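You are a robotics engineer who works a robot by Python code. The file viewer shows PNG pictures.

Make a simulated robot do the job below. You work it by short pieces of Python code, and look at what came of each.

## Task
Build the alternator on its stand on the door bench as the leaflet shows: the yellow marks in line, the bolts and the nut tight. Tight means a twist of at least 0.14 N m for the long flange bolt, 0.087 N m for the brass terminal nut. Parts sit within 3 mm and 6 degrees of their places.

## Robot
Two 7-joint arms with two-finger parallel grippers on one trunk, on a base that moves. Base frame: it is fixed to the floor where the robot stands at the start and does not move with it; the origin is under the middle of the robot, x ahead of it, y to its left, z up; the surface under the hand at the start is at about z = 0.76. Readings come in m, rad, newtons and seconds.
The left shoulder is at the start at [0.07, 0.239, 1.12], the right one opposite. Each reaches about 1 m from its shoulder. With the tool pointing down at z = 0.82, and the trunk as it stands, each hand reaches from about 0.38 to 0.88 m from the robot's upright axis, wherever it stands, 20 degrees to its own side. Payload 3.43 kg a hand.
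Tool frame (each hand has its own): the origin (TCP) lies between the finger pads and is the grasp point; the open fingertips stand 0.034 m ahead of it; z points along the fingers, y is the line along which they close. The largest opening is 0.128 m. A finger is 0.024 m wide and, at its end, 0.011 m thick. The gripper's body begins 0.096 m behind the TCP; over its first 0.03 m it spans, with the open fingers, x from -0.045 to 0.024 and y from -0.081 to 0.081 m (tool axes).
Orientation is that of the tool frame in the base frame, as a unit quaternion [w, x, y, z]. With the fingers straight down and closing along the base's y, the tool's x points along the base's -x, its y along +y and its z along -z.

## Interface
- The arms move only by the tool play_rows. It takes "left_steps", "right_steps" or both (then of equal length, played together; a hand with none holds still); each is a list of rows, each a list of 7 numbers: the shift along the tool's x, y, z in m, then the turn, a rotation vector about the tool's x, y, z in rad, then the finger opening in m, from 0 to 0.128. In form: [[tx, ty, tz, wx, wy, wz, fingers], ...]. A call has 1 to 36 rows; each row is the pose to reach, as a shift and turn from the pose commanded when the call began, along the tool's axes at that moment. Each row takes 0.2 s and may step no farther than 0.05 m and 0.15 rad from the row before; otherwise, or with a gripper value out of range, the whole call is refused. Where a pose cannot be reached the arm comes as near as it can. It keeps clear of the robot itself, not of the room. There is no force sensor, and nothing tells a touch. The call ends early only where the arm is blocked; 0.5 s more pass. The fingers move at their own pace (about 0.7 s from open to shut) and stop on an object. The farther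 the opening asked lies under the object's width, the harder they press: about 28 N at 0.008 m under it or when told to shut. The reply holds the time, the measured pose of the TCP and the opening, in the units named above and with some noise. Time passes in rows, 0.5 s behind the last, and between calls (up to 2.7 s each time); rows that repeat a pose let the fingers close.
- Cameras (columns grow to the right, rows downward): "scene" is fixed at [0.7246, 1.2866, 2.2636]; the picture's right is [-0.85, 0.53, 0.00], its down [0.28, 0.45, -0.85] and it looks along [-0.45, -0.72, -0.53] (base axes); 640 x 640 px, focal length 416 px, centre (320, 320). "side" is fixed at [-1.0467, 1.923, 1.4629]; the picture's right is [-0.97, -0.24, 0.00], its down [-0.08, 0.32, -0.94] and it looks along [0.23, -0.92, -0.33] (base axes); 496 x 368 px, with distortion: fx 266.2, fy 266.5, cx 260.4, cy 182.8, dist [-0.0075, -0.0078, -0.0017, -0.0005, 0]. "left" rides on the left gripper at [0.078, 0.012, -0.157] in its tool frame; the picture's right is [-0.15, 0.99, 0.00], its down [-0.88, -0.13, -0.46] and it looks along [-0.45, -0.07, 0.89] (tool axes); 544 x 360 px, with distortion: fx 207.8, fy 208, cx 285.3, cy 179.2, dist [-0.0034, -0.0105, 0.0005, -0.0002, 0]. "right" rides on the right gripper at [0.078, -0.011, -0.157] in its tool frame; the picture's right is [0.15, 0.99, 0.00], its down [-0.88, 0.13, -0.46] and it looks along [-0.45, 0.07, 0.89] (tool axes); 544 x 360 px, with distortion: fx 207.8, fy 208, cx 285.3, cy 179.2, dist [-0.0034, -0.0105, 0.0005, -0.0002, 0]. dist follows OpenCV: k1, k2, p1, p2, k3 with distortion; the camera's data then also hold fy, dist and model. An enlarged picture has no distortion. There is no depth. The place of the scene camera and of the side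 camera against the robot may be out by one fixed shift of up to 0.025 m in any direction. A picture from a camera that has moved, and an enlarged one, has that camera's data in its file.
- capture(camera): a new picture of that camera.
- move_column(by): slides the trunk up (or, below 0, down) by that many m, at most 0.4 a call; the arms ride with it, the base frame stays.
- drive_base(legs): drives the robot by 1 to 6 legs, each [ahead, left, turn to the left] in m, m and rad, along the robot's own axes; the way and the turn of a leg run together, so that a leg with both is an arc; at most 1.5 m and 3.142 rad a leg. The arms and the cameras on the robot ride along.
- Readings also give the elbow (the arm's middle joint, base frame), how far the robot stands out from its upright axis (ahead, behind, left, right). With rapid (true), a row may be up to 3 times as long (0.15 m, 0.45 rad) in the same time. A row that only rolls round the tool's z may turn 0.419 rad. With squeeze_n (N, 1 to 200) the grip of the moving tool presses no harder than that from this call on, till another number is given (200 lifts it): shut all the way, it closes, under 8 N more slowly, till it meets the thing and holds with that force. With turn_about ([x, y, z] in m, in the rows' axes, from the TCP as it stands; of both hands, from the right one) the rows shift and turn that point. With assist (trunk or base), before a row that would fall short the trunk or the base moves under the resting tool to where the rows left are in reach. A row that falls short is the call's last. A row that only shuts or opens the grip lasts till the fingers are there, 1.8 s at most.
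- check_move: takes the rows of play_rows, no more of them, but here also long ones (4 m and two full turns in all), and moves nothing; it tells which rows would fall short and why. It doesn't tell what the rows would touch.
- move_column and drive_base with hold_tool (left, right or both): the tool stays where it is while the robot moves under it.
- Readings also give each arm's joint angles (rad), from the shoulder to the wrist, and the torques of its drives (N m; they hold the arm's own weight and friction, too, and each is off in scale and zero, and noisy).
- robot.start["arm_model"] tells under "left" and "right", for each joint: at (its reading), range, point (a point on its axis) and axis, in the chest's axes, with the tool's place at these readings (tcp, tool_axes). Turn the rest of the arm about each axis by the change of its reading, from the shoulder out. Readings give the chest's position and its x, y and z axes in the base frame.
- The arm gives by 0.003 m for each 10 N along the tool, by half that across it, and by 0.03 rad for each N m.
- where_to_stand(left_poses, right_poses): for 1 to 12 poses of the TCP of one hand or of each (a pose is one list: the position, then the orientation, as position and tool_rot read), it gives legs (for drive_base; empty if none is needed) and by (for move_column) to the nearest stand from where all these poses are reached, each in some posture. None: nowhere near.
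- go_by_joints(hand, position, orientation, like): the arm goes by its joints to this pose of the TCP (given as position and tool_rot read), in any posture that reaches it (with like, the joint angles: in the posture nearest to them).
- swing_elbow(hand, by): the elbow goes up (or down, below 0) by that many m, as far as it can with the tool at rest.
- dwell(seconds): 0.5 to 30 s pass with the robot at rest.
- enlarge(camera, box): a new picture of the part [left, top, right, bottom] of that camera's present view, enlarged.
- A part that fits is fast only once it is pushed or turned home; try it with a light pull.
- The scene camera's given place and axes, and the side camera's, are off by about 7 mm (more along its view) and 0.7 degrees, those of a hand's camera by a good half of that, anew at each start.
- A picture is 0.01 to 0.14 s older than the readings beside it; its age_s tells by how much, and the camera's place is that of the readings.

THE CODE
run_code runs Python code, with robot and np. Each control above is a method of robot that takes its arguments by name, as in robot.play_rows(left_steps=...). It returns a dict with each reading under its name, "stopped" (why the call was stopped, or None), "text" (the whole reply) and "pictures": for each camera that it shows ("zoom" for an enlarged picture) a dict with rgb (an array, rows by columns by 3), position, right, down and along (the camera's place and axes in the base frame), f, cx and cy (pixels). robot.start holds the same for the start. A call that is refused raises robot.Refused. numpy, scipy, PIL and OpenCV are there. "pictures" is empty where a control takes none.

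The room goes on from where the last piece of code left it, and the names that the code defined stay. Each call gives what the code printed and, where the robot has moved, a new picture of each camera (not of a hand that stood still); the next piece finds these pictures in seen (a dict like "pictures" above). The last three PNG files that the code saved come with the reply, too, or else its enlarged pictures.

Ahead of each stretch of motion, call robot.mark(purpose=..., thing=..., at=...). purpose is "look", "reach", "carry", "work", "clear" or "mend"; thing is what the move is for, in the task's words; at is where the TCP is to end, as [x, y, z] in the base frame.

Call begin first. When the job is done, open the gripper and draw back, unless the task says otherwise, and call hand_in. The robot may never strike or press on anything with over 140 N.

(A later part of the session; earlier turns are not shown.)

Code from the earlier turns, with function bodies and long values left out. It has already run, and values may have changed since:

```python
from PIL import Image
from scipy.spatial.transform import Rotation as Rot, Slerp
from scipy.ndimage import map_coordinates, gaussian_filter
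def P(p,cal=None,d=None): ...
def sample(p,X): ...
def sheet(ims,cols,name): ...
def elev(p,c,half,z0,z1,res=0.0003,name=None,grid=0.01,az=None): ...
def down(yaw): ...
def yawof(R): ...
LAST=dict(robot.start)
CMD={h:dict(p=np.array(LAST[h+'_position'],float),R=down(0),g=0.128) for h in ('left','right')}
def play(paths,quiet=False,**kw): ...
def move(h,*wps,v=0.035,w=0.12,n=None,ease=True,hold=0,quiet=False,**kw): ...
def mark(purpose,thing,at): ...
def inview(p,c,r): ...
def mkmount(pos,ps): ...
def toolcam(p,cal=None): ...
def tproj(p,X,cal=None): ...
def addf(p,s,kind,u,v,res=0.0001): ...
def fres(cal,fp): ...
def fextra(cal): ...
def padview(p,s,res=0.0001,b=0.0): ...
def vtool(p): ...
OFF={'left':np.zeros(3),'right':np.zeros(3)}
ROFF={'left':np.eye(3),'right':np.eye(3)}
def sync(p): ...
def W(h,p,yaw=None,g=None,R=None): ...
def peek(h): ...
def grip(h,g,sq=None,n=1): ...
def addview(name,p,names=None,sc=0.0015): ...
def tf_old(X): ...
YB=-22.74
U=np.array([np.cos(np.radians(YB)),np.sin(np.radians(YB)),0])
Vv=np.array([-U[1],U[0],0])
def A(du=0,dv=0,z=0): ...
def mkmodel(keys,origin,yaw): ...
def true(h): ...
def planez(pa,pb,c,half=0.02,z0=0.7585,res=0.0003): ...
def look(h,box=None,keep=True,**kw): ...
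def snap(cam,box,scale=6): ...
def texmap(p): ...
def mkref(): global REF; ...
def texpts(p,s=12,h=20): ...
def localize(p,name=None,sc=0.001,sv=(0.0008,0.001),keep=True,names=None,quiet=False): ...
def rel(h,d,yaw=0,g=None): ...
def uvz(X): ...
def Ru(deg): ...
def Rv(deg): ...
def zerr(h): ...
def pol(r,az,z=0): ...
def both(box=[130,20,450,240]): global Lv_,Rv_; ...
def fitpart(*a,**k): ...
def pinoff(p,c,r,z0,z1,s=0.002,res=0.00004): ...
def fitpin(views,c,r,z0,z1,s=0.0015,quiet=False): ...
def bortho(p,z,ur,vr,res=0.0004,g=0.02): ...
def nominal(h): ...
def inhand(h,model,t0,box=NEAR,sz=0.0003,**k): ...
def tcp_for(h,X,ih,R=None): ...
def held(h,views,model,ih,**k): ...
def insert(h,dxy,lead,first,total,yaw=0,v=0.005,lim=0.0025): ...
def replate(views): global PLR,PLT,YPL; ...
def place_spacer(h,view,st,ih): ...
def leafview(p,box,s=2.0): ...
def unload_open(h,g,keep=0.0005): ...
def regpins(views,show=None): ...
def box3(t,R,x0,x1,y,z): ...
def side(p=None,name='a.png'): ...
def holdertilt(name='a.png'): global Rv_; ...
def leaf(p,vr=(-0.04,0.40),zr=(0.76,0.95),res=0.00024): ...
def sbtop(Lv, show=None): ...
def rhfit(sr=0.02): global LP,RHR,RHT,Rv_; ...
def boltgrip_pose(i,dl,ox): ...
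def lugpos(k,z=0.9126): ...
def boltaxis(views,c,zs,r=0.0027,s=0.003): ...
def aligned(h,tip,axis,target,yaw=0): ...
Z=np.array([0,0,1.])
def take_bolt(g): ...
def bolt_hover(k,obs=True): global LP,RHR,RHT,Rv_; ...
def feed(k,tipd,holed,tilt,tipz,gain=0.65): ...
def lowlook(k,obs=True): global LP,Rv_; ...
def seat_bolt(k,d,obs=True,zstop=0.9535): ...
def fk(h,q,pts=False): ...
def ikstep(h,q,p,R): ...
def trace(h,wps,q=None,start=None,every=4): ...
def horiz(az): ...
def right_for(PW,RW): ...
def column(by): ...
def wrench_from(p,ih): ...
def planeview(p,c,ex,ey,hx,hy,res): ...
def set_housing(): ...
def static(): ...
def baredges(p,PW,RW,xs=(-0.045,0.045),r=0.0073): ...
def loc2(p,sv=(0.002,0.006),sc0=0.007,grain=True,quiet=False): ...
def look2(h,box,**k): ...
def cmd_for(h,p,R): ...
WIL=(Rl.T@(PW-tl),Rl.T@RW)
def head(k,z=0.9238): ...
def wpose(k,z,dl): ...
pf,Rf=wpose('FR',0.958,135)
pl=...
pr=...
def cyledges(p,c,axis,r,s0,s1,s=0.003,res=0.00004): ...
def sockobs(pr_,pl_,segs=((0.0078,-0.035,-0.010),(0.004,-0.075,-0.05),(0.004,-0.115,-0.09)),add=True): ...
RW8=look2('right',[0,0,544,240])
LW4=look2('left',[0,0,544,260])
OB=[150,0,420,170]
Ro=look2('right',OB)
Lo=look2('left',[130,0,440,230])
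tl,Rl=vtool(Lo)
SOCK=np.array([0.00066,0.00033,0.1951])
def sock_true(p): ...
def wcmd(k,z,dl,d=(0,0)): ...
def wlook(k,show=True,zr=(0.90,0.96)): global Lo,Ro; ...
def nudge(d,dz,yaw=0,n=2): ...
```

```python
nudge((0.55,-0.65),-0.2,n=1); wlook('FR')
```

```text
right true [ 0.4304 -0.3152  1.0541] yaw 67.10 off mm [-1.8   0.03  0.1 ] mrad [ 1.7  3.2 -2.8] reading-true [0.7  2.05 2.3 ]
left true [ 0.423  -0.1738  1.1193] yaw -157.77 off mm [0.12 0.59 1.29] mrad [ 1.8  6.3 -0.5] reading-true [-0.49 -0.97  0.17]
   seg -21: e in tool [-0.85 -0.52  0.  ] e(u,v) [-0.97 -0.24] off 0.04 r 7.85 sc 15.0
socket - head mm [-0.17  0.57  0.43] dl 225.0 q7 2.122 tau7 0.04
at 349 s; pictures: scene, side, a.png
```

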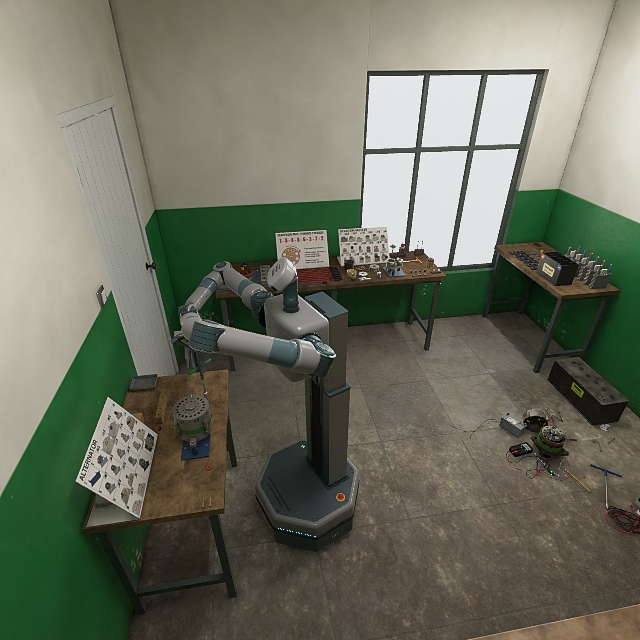

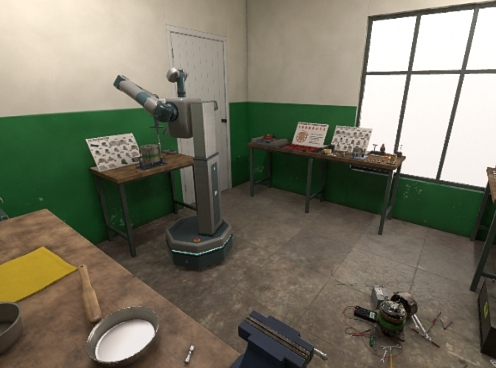

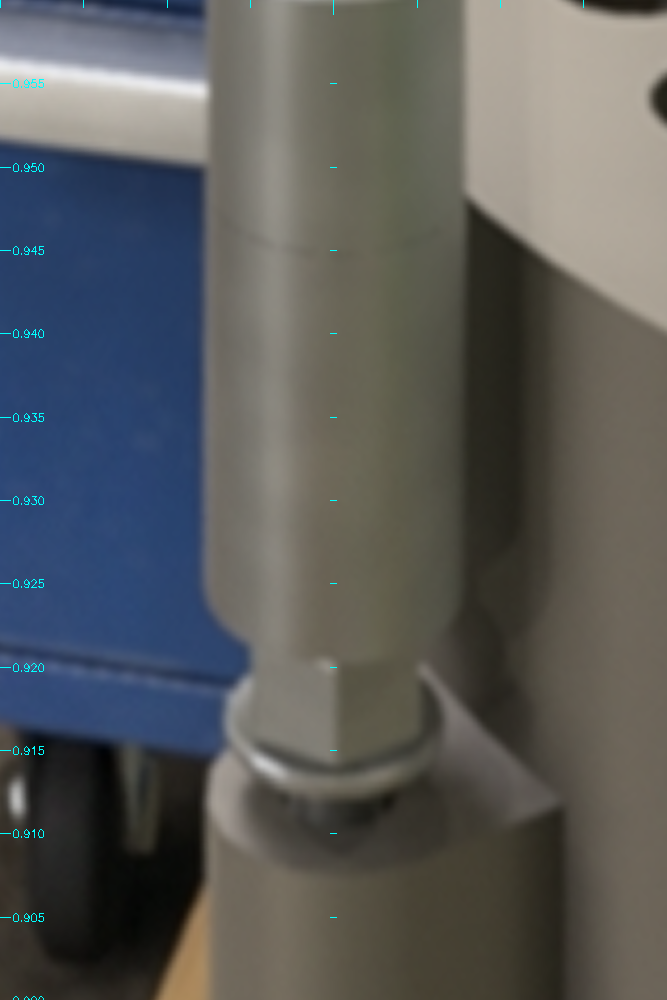

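```python
mark('work','long flange bolt',true('left')-0.0025*Z)
d=(0.25*U-0.55*Vv)*1e-3
play({'left':[rel('left',d),rel('left',d-0.001*Z),rel('left',d-0.0025*Z)]},quiet=True); wlook('FR')
```

```text
right true [ 0.4305 -0.3152  1.0541] yaw 67.09 off mm [-1.75  0.07  0.1 ] mrad [ 1.6  3.3 -2.9] reading-true [0.74 2.12 2.3 ]
left true [ 0.4229 -0.1748  1.1172] yaw -157.78 off mm [0.05 0.27 1.65] mrad [ 1.7  6.2 -0.8] reading-true [-0.54  1.36  0.71]
   seg -21: e in tool [-0.85 -0.52  0.  ] e(u,v) [-0.97 -0.24] off 0.06 r 7.87 sc 14.3
socket - head mm [ 0.16 -0.33 -1.71] dl 225.0 q7 2.124 tau7 0.04
at 350 s; pictures: scene, side, a.png
```

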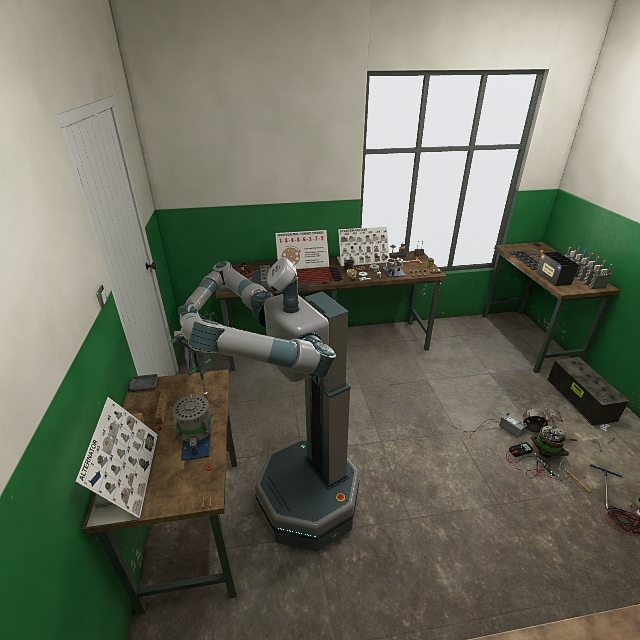

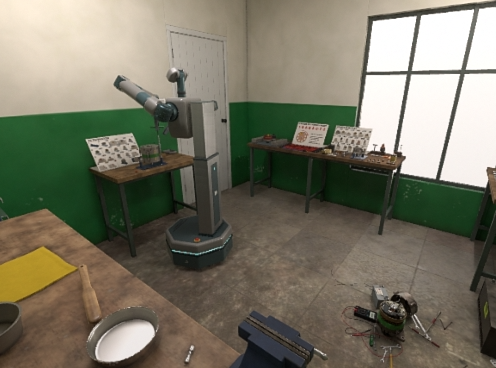

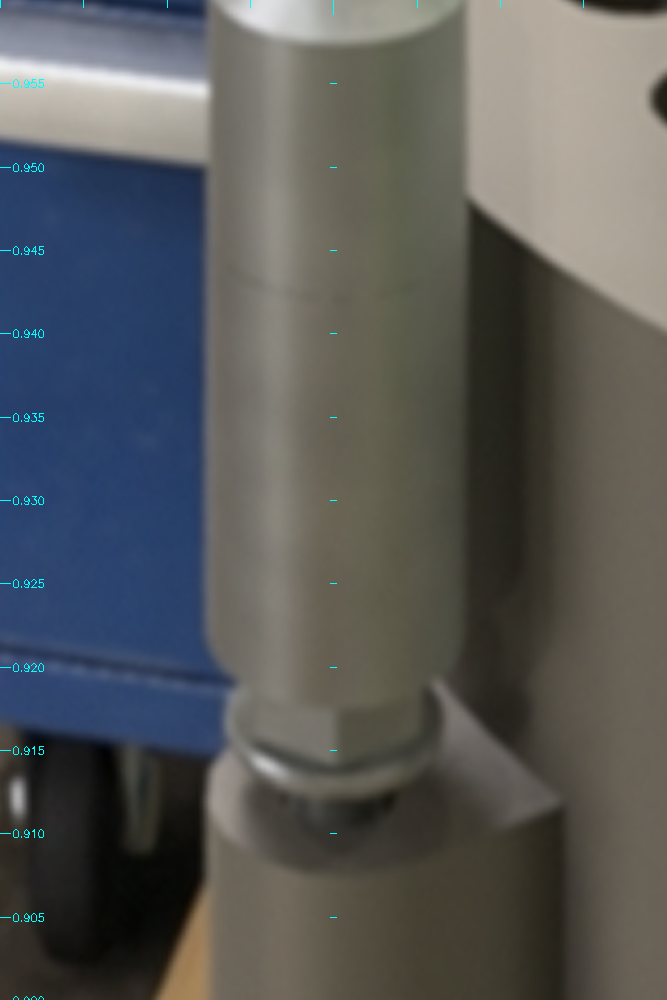

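```python
def rollpath(h,deg,step=22,ease=True):
    """pure roll about the tool's z by deg (counter-clockwise from above)"""
    c=CMD[h]; n=max(1,int(np.ceil(abs(deg)/step)))
    if ease and abs(deg)>2.2*step:
        n=int(np.ceil(abs(deg)/step))+1; w=np.ones(n); w[0]=w[-1]=0.5
    else: w=np.ones(n)
    a=np.cumsum(w)/w.sum()*deg
    return [(c['p'],c['R']@Rot.from_rotvec([0,0,-np.radians(x)]).as_matrix(),c['g']) for x in a]
def roll(h,deg,**k): return play({h:rollpath(h,deg,**k)},quiet=True)
mark('work','long flange bolt',true('left')-0.0037*Z)
nudge((0,0.1),-3.7); e=zerr('left'); print('zerr',e)
if e<0.0042:
    roll('left',-120,step=18); wlook('FR')
```

```text
zerr 0.0026610288388924097
right true [ 0.4304 -0.3152  1.0538] yaw 67.10 off mm [-1.84  0.06 -0.2 ] mrad [ 1.7  3.4 -2.7] reading-true [0.74 2.13 2.5 ]
left true [ 0.4221 -0.1756  1.1127] yaw 82.69 off mm [-0.85 -0.66  0.91] mrad [ 8.6 -2.   7.5] reading-true [-1.28  0.7   1.25]
   seg -21: e in tool [-0.03  1.   -0.  ] e(u,v) [-0.97 -0.24] off -0.26 r 7.85 sc 15.6
socket - head mm [-0.19 -0.54 -6.15] dl 105.4 q7 0.136 tau7 0.01
at 353 s; pictures: scene, left, side, a.png
```

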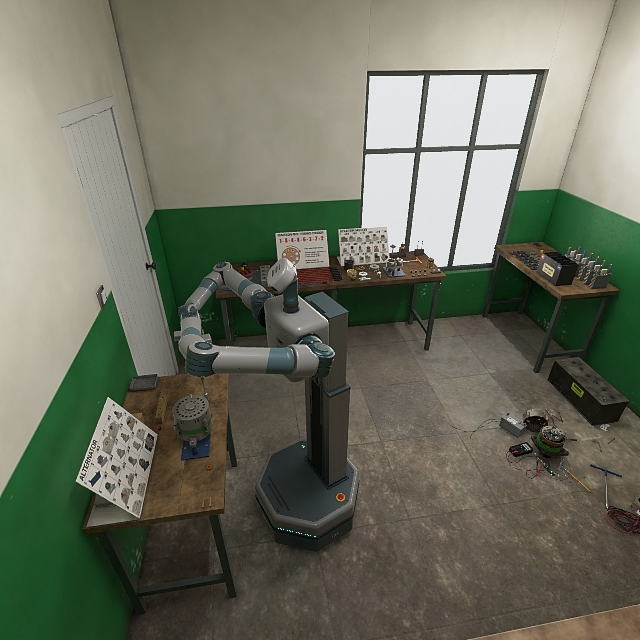

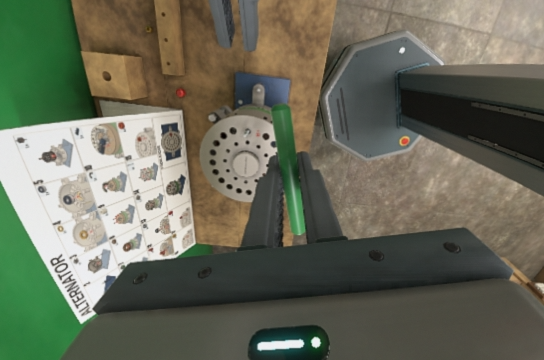

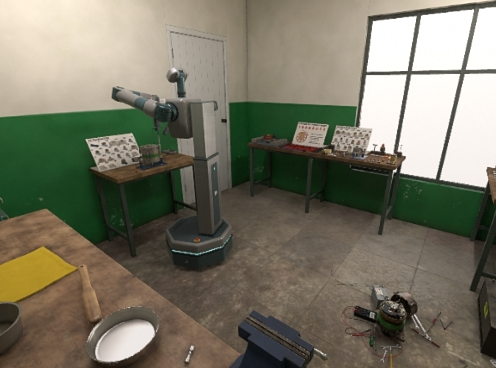

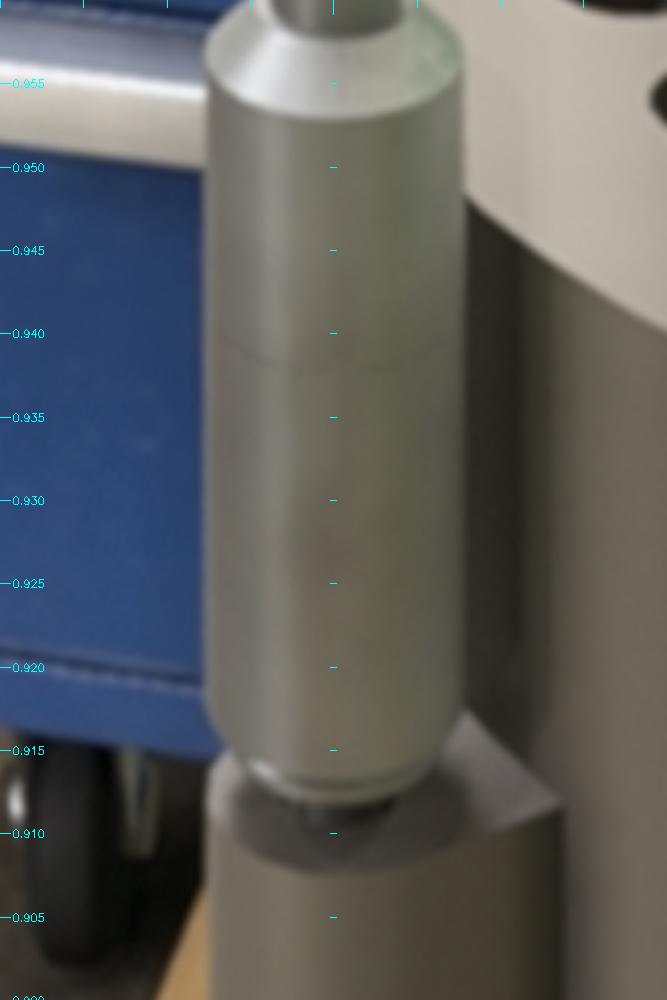

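```python
def flange_edge(p,k,show=False):
    """height of the flange's lower front edge, as seen on the upright plane through the bolt"""
    c=head(k); C=P(p)[2]; d=np.r_[(c-C)[:2],0]; dist=np.linalg.norm(d); d/=dist; e=np.array([d[1],-d[0],0])
    zz=np.arange(0.9175,0.905,-0.00002); T,Zg=np.meshgrid(np.linspace(-0.0015,0.0015,31),zz)
    im=sample(p,np.stack([c[0]+T*e[0],c[1]+T*e[1],Zg],-1)).mean((1,2)); g_=np.gradient(gaussian_filter(im,4)); 
    return zz,im,g_
FE=[]
mark('work','long flange bolt',true('left'))
roll('left',-165); wlook('FR'); FE.append((285,flange_edge(Ro,'FR'))); a=np.array(Image.open('a.png'))
mark('work','long flange bolt',true('left')+0.007*Z)
play({'left':[rel('left',0.003*Z,2),rel('left',0.0072*Z,2)]},quiet=True)
roll('left',300-2+2); wlook('FR'); b=np.array(Image.open('a.png')); sheet([a,b],2,'a.png')
```

```text
right true [ 0.4304 -0.3152  1.054 ] yaw 67.11 off mm [-1.8   0.07  0.05] mrad [ 1.7  3.3 -2.7] reading-true [0.7  2.11 2.35]
left true [ 0.4225 -0.1747  1.1131] yaw -82.47 off mm [-0.48  0.26  1.29] mrad [2.4 1.4 4.8] reading-true [-0.75  0.18  0.57]
   seg -21: e in tool [ 0.28 -0.96  0.  ] e(u,v) [-0.97 -0.24] off -0.12 r 7.87 sc 14.5
socket - head mm [-0.26  0.56 -5.77] dl 300.3 q7 -2.705 tau7 0.06
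right true [ 0.4307 -0.3151  1.054 ] yaw 67.10 off mm [-1.5   0.18  0.01] mrad [ 1.5  3.6 -2.7] reading-true [0.79 2.11 2.29]
left true [ 0.4225 -0.175   1.1193] yaw -140.80 off mm [-0.4  -0.07  0.26] mrad [ 1.3  5.  -1.1] reading-true [0.27 1.31 1.1 ]
   seg -21: e in tool [-0.67 -0.74  0.  ] e(u,v) [-0.97 -0.24] off 0.34 r 7.85 sc 14.9
socket - head mm [ 0.04 -0.5   0.4 ] dl 241.9 q7 2.382 tau7 0.05
at 360 s; pictures: scene, left, side, a.png
```

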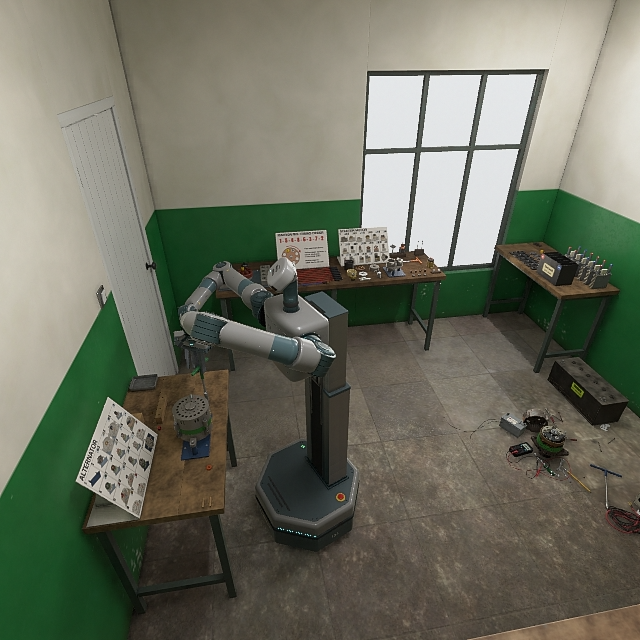

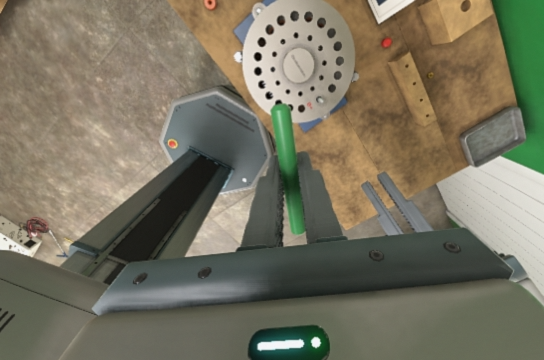

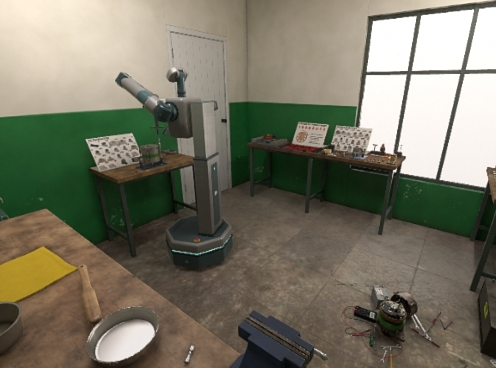

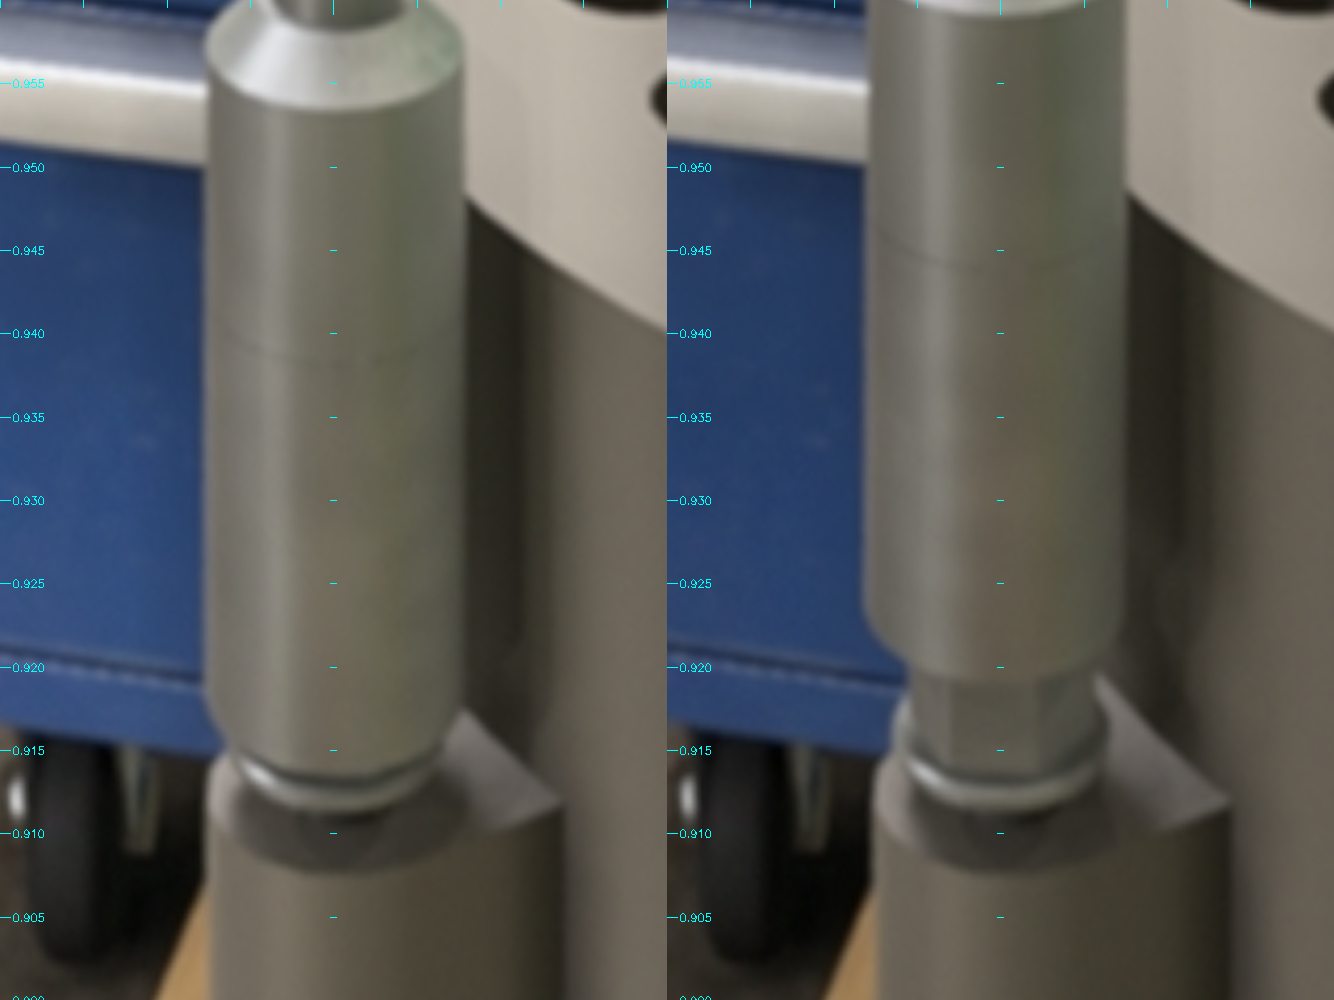

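```python
SOCK=np.array([0.0001,0.0003,0.1951])
HO={'FR':np.array([0.12,0.03])}
def wlook(k,show=True,zr=(0.90,0.96)):
    global Ro,Lo,SOCK
    import io,contextlib
    with contextlib.redirect_stdout(io.StringIO()):
        Ro=look2('right',[170,20,400,200],quiet=True); Lo=look2('left',[130,0,440,230],quiet=True)
        (e,o),=sockobs(Ro,Lo,segs=((0.0078,-0.03,-0.012) if k in('FR','BR') else (0.0078,-0.016,-0.005),)) if k in('FR','BR') else sockobs(Ro,Lo,segs=((0.0078,-0.034,-0.022),))
    d=(uvz(sock_true(Lo)+e*o)-uvz(head(k)))*1e3; d[:2]-=HO.get(k,0); tl,Rl=vtool(Lo)
    print(k,'socket - head mm',np.round(d,2),'(observer adds %.2f, e in tool'%(o*1e3),np.round((Rl.T@e)[:2],2),') dl %.1f'%((yawof(Rl)-YB+90)%360-90),'q7',LAST['left_joint angles'][6],'tau7',LAST['left_joint torques'][6],'offz %.2f'%(OFF['left'][2]*1e3),'g',LAST['left_gripper_width'])
    if show: Image.fromarray(elev(Ro,head(k),0.02,zr[0],zr[1],res=0.00006,grid=0.005)).save('a.png')
    return d
wlook('FR',False)
mark('work','long flange bolt',true('left')-0.006*Z)
nudge((0.35,1.1),-0.3,yaw=5,n=1); wlook('FR')
```

```text
FR socket - head mm [-0.35 -1.    0.41] (observer adds -0.02, e in tool [-0.67 -0.74] ) dl 241.9 q7 2.382 tau7 0.05 offz 0.27 g 0.0143
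FR socket - head mm [-0.85  0.52  0.45] (observer adds -0.04, e in tool [-0.6 -0.8] ) dl 247.2 q7 2.463 tau7 0.09 offz 0.61 g 0.0143
at 361 s; pictures: scene, left, side, a.png
```

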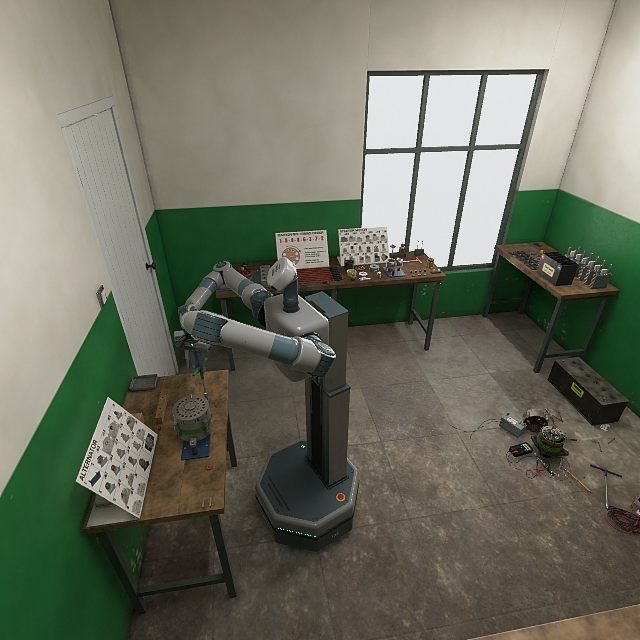

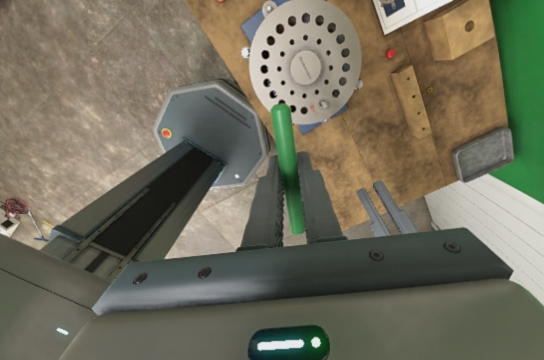

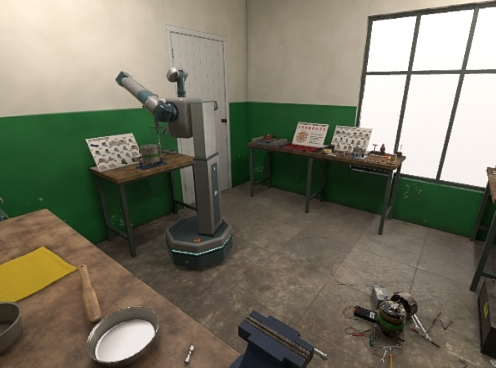

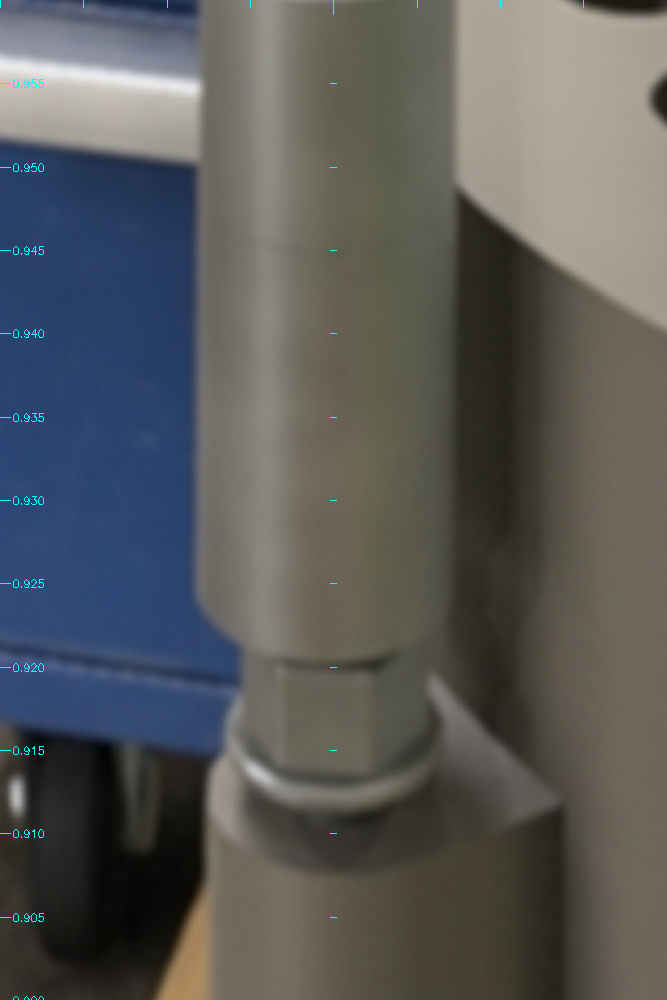

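```python
d=(0.8*U-0.55*Vv)*1e-3
play({'left':[rel('left',d),rel('left',d-0.0015*Z),rel('left',d-0.0035*Z)]},quiet=True); wlook('FR')
```

```text
FR socket - head mm [ 0.26  0.02 -2.7 ] (observer adds -0.02, e in tool [-0.59 -0.81] ) dl 247.2 q7 2.461 tau7 0.08 offz 0.96 g 0.0143
at 362 s; pictures: scene, left, side, a.png
```

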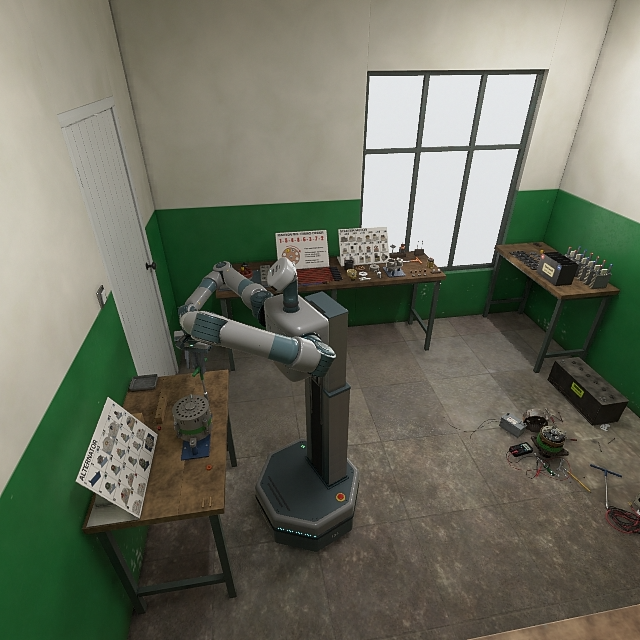

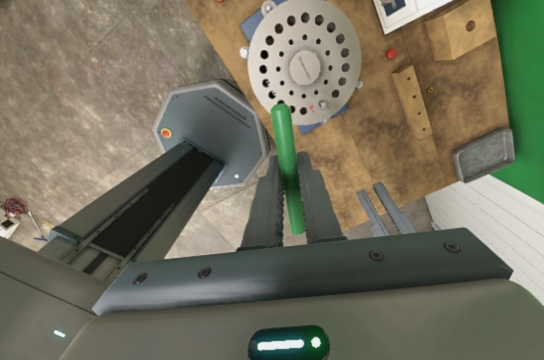

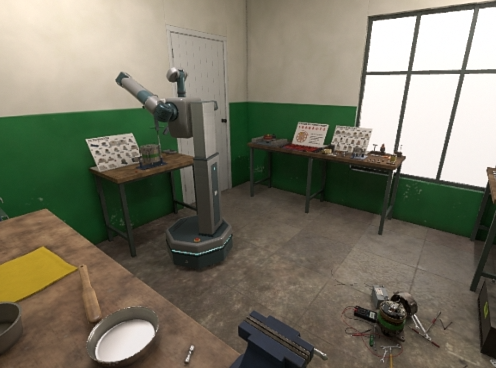

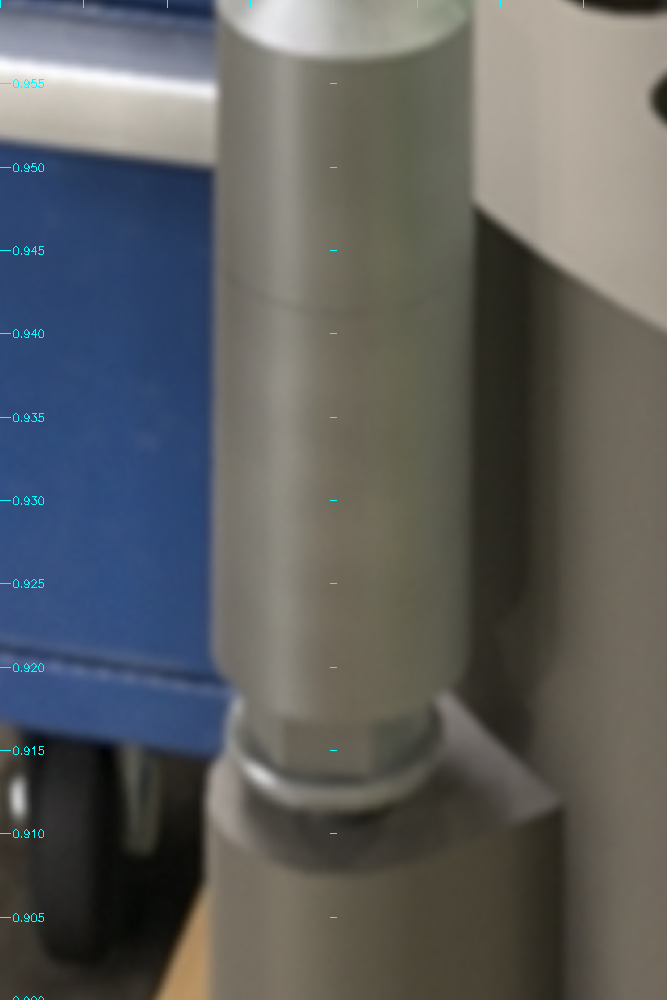

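```python
TURN={'FR':278.4}
def cur_dl(): return DL[0]
DL=[247.0]
def stroke(k,deg,down_mm=0,step=22):
    mark('work','long flange bolt',true('left')-down_mm*1e-3*Z)
    if down_mm: nudge((0,0),-down_mm,n=2)
    roll('left',-deg,step=step); DL[0]-=deg
def rewind(k,d,lift=7.0,deg=306.5):
    mark('work','long flange bolt',true('left')+lift*1e-3*Z)
    dd=(d[0]*U+d[1]*Vv)*1e-3
    play({'left':[rel('left',0.003*Z,3),rel('left',lift*1e-3*Z+dd,3)]},quiet=True)
    roll('left',deg-3); DL[0]+=deg
stroke('FR',306.5,3.8); TURN['FR']+=300; wlook('FR'); FE.append((TURN['FR'],flange_edge(Ro,'FR'))); a=np.array(Image.open('a.png'))
rewind('FR',(-0.8,0.45)); wlook('FR'); b=np.array(Image.open('a.png')); sheet([a,b],2,'a.png')
```

```text
FR socket - head mm [-0.18  0.28 -7.13] (observer adds 0.10, e in tool [ 0.3  -0.96] ) dl -59.1 q7 -2.7 tau7 -0.02 offz 0.33 g 0.0143
FR socket - head mm [-0.85 -0.14  0.74] (observer adds 0.24, e in tool [-0.6 -0.8] ) dl 247.1 q7 2.442 tau7 0.09 offz 1.20 g 0.0143
at 371 s; pictures: scene, left, side, a.png
```

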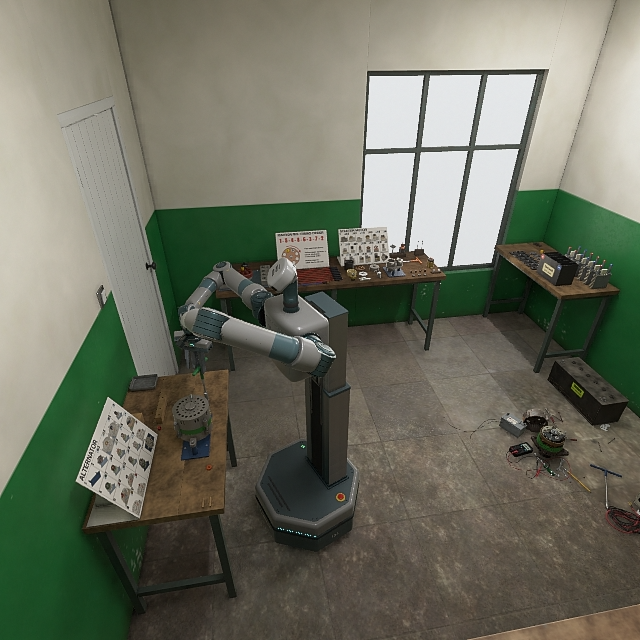

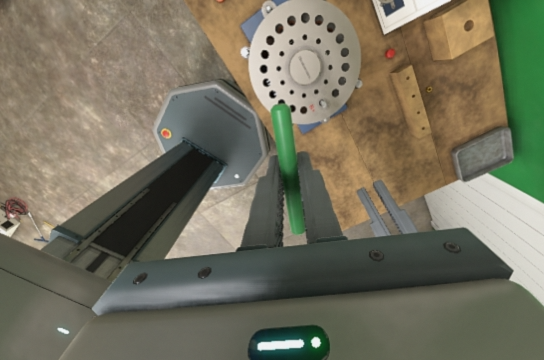

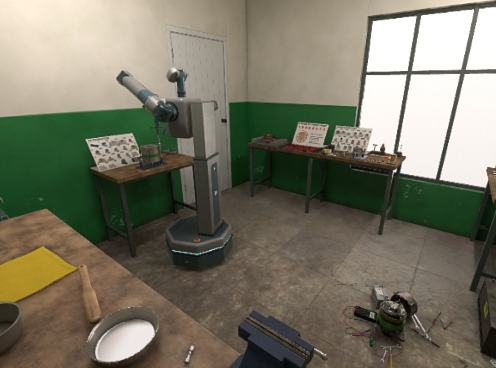

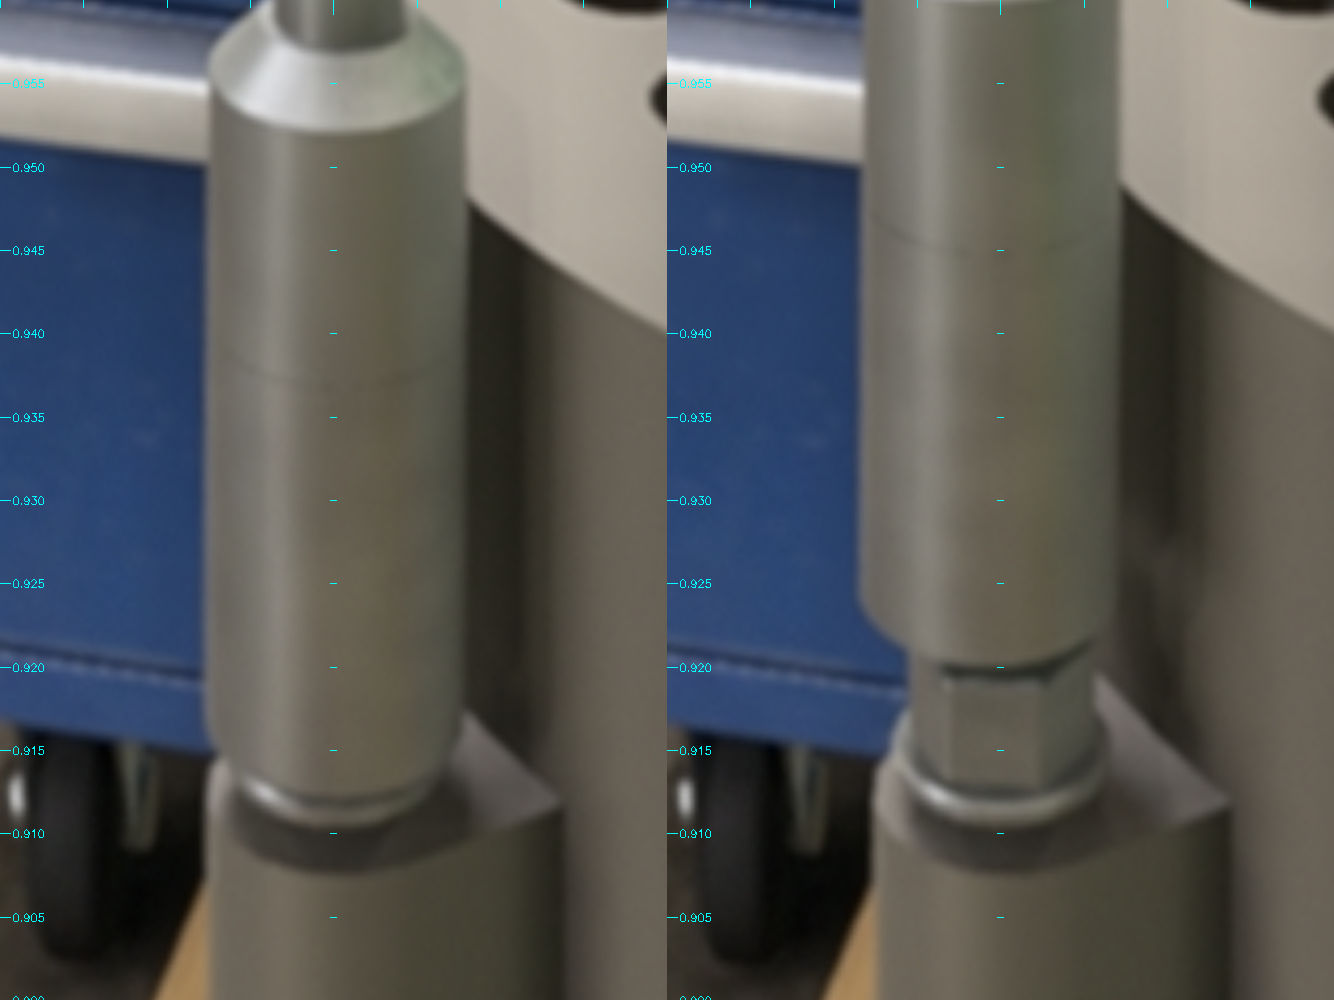

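```python
def engage(k,e,gap,yaw=0,gain=0.85):
    """e: error (u,v) mm; gap: mm above the head. Trims and goes 2 mm onto the hex"""
    d=-gain*(e[0]*U+e[1]*Vv)*1e-3; DL[0]+=yaw
    mark('work','long flange bolt',true('left')+d-(gap+2.3)*1e-3*Z)
    play({'left':[rel('left',d-max(gap-1.2,0)*1e-3*Z,yaw),rel('left',d-(gap+0.3)*1e-3*Z,yaw),rel('left',d-(gap+2.3)*1e-3*Z,yaw)]},quiet=True)
TURN['FR']=573.6
engage('FR',(-0.85,-0.14),2.3,yaw=3); wlook('FR')
```

```text
FR socket - head mm [-0.82 -0.15 -2.83] (observer adds 0.24, e in tool [-0.56 -0.83] ) dl 250.0 q7 2.489 tau7 0.09 offz 2.22 g 0.0143
at 372 s; pictures: scene, left, side, a.png
```

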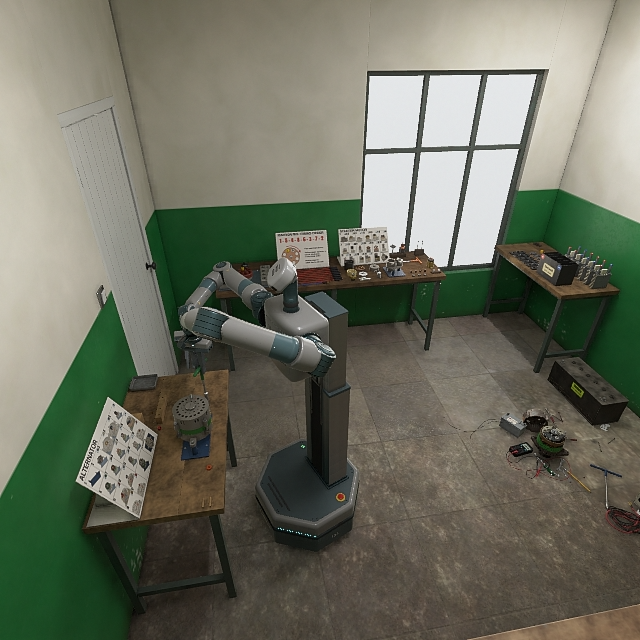

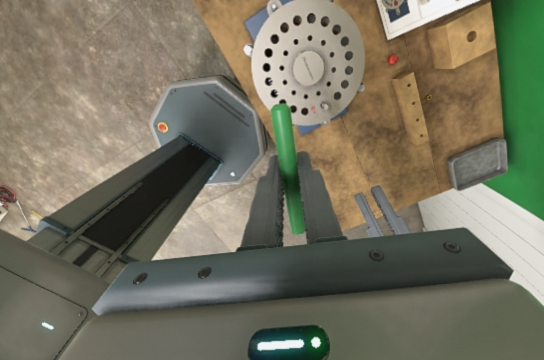

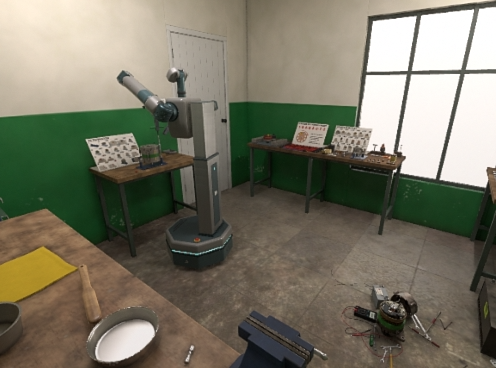

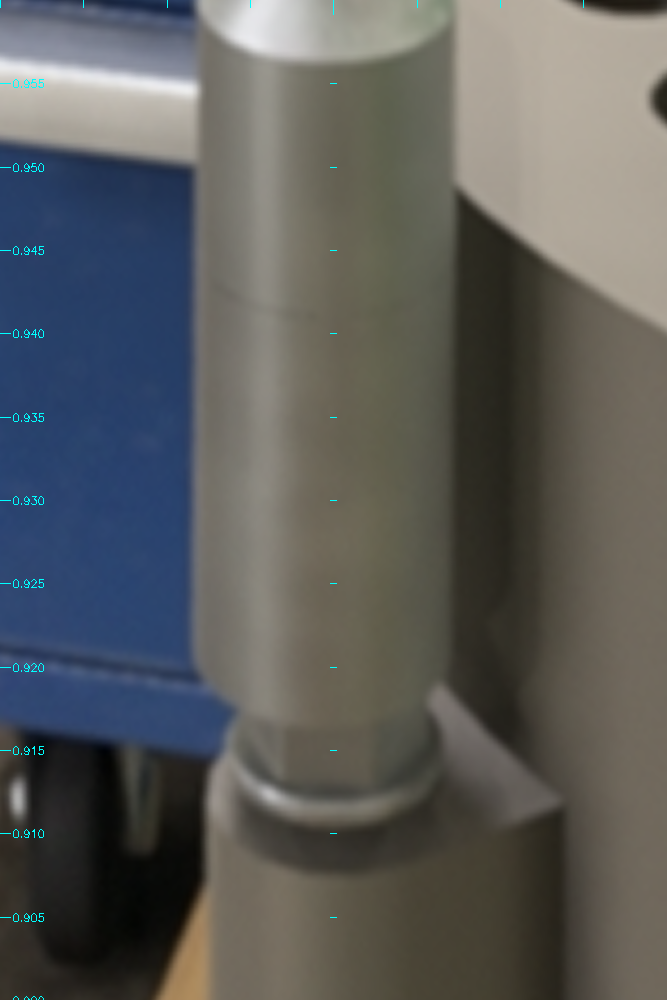

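```python
nudge((0.2,0),-4.0,n=2); d=wlook('FR')
if d[2]<-5.8:
    stroke('FR',311); TURN['FR']+=300; wlook('FR'); FE.append((TURN['FR'],flange_edge(Ro,'FR'))); a=np.array(Image.open('a.png'))
    rewind('FR',(0,0),lift=7.0,deg=311); wlook('FR'); b=np.array(Image.open('a.png')); sheet([a,b],2,'a.png')
```

```text
FR socket - head mm [-0.14 -0.22 -6.65] (observer adds 0.30, e in tool [-0.55 -0.83] ) dl 250.0 q7 2.489 tau7 0.02 offz 2.41 g 0.0143
FR socket - head mm [-0.16  0.21 -7.72] (observer adds 0.26, e in tool [ 0.27 -0.96] ) dl -60.6 q7 -2.724 tau7 0.01 offz 1.34 g 0.0143
FR socket - head mm [ 0.59 -0.03 -1.29] (observer adds 0.34, e in tool [-0.55 -0.83] ) dl 250.0 q7 2.47 tau7 -0.01 offz 0.77 g 0.0143
at 381 s; pictures: scene, side, a.png
```

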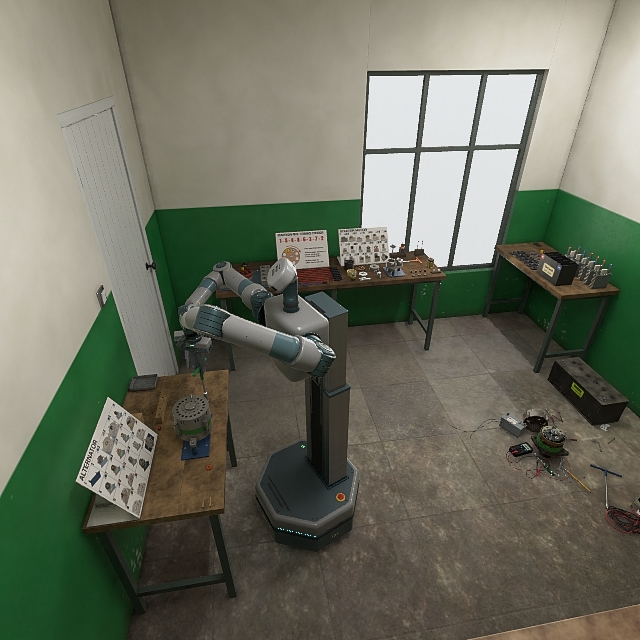

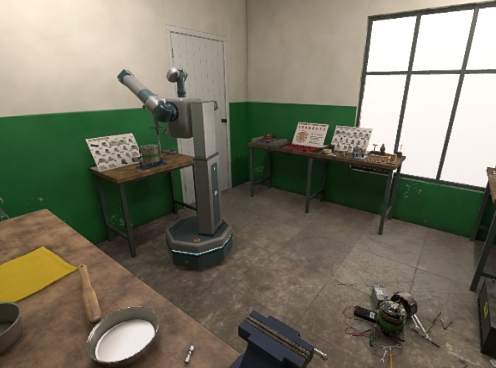

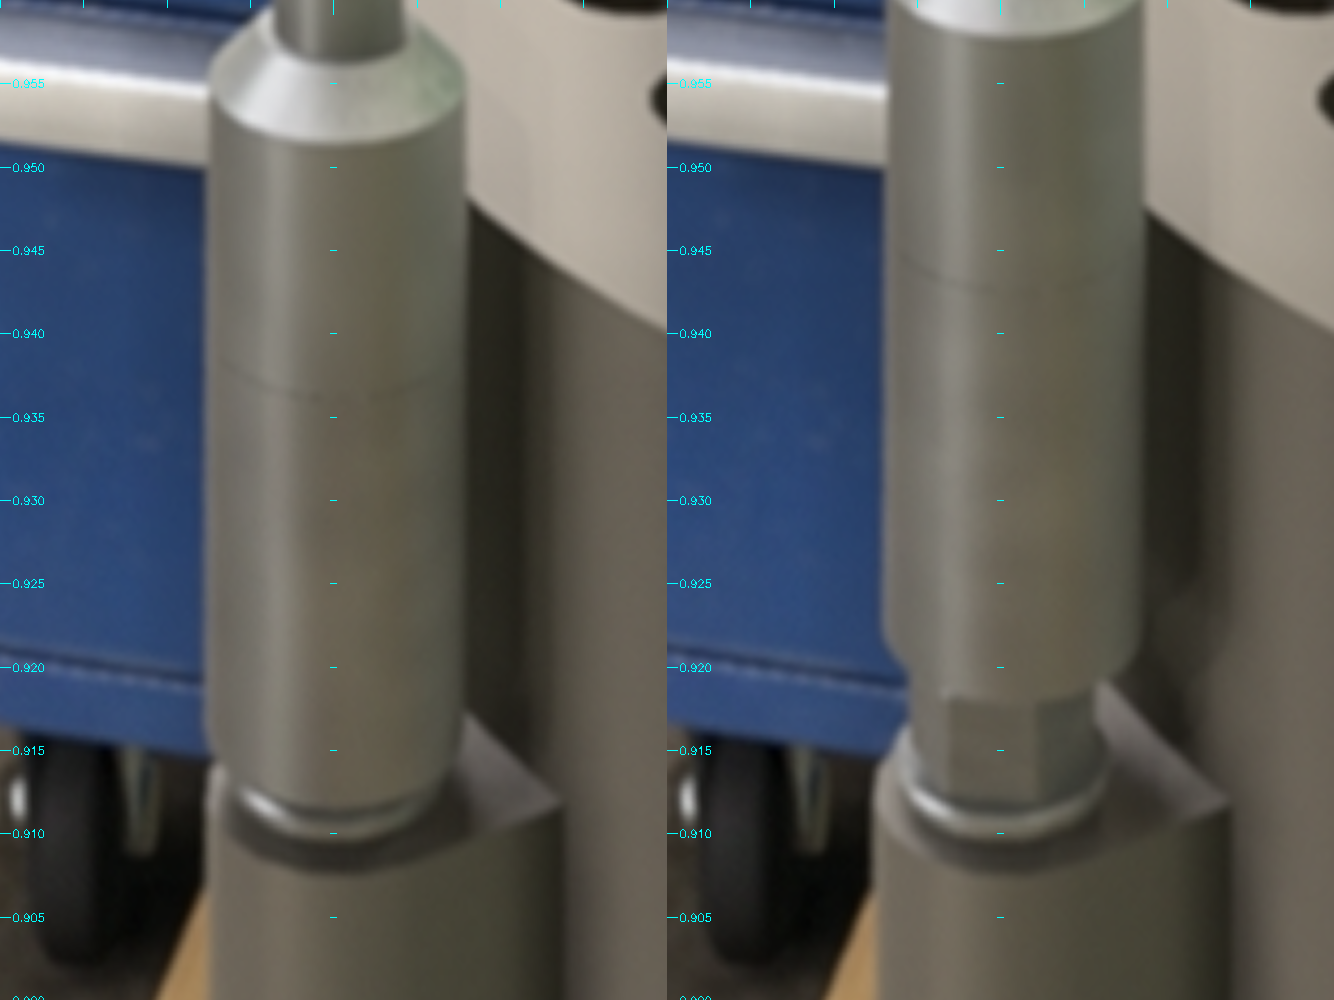

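```python
def seat_socket(k,e,dz,yaw=0,gain=0.6):
    d=-gain*(e[0]*U+e[1]*Vv)*1e-3; DL[0]+=yaw
    mark('work','long flange bolt',true('left')+d-dz*1e-3*Z)
    play({'left':[rel('left',d-f*dz*1e-3*Z,yaw) for f in (0.15,0.45,0.75,1.0)]},quiet=True)
def bartwist():
    p=Lo; tl,Rl=vtool(p); c=tl+Rl@np.array([0,0,0.005]); o=baredges(p,c,Rl,xs=(0.028,0.05))
    return np.round(o[:,0]*1e3,2)
def fedge(p,k):
    zz,im,g_=flange_edge(p,k); m=(zz<0.9125)&(zz>0.9083); return zz[m][g_[m].argmin()]
print([(t_,round(float(zz[(zz<0.9125)&(zz>0.9083)][g_[(zz<0.9125)&(zz>0.9083)].argmin()]),5)) for t_,(zz,im,g_) in FE]); print('bar',bartwist())
TURN['FR']=879
seat_socket('FR',(0.59,0),7.0,yaw=-3); d=wlook('FR',False); print('bar',bartwist())
if d[2]<-6.5:
    mark('work','long flange bolt',true('left'))
    play({'left':rollpath('left',-150)},quiet=True,squeeze_n=16); DL[0]-=150; TURN['FR']+=150-7.5
    wlook('FR'); print('bar',bartwist(),'edge',fedge(Ro,'FR'),TURN)
```

```text
[(285, 0.9114), (578.4, 0.9104), (873.6, 0.90972)]
bar [0.04 0.1 ]
FR socket - head mm [-0.27 -0.21 -7.91] (observer adds 0.28, e in tool [-0.59 -0.8 ] ) dl 247.3 q7 2.435 tau7 0.11 offz 1.15 g 0.0143
bar [0.08 0.12]
FR socket - head mm [-0.01 -0.27 -7.58] (observer adds 0.22, e in tool [0.11 0.99] ) dl 97.2 q7 -0.012 tau7 -0.02 offz 1.48 g 0.0145
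bar [-0.02  0.12] edge 0.9092399999999917 {'FR': 1021.5}
at 385 s; pictures: scene, left, side, a.png
```

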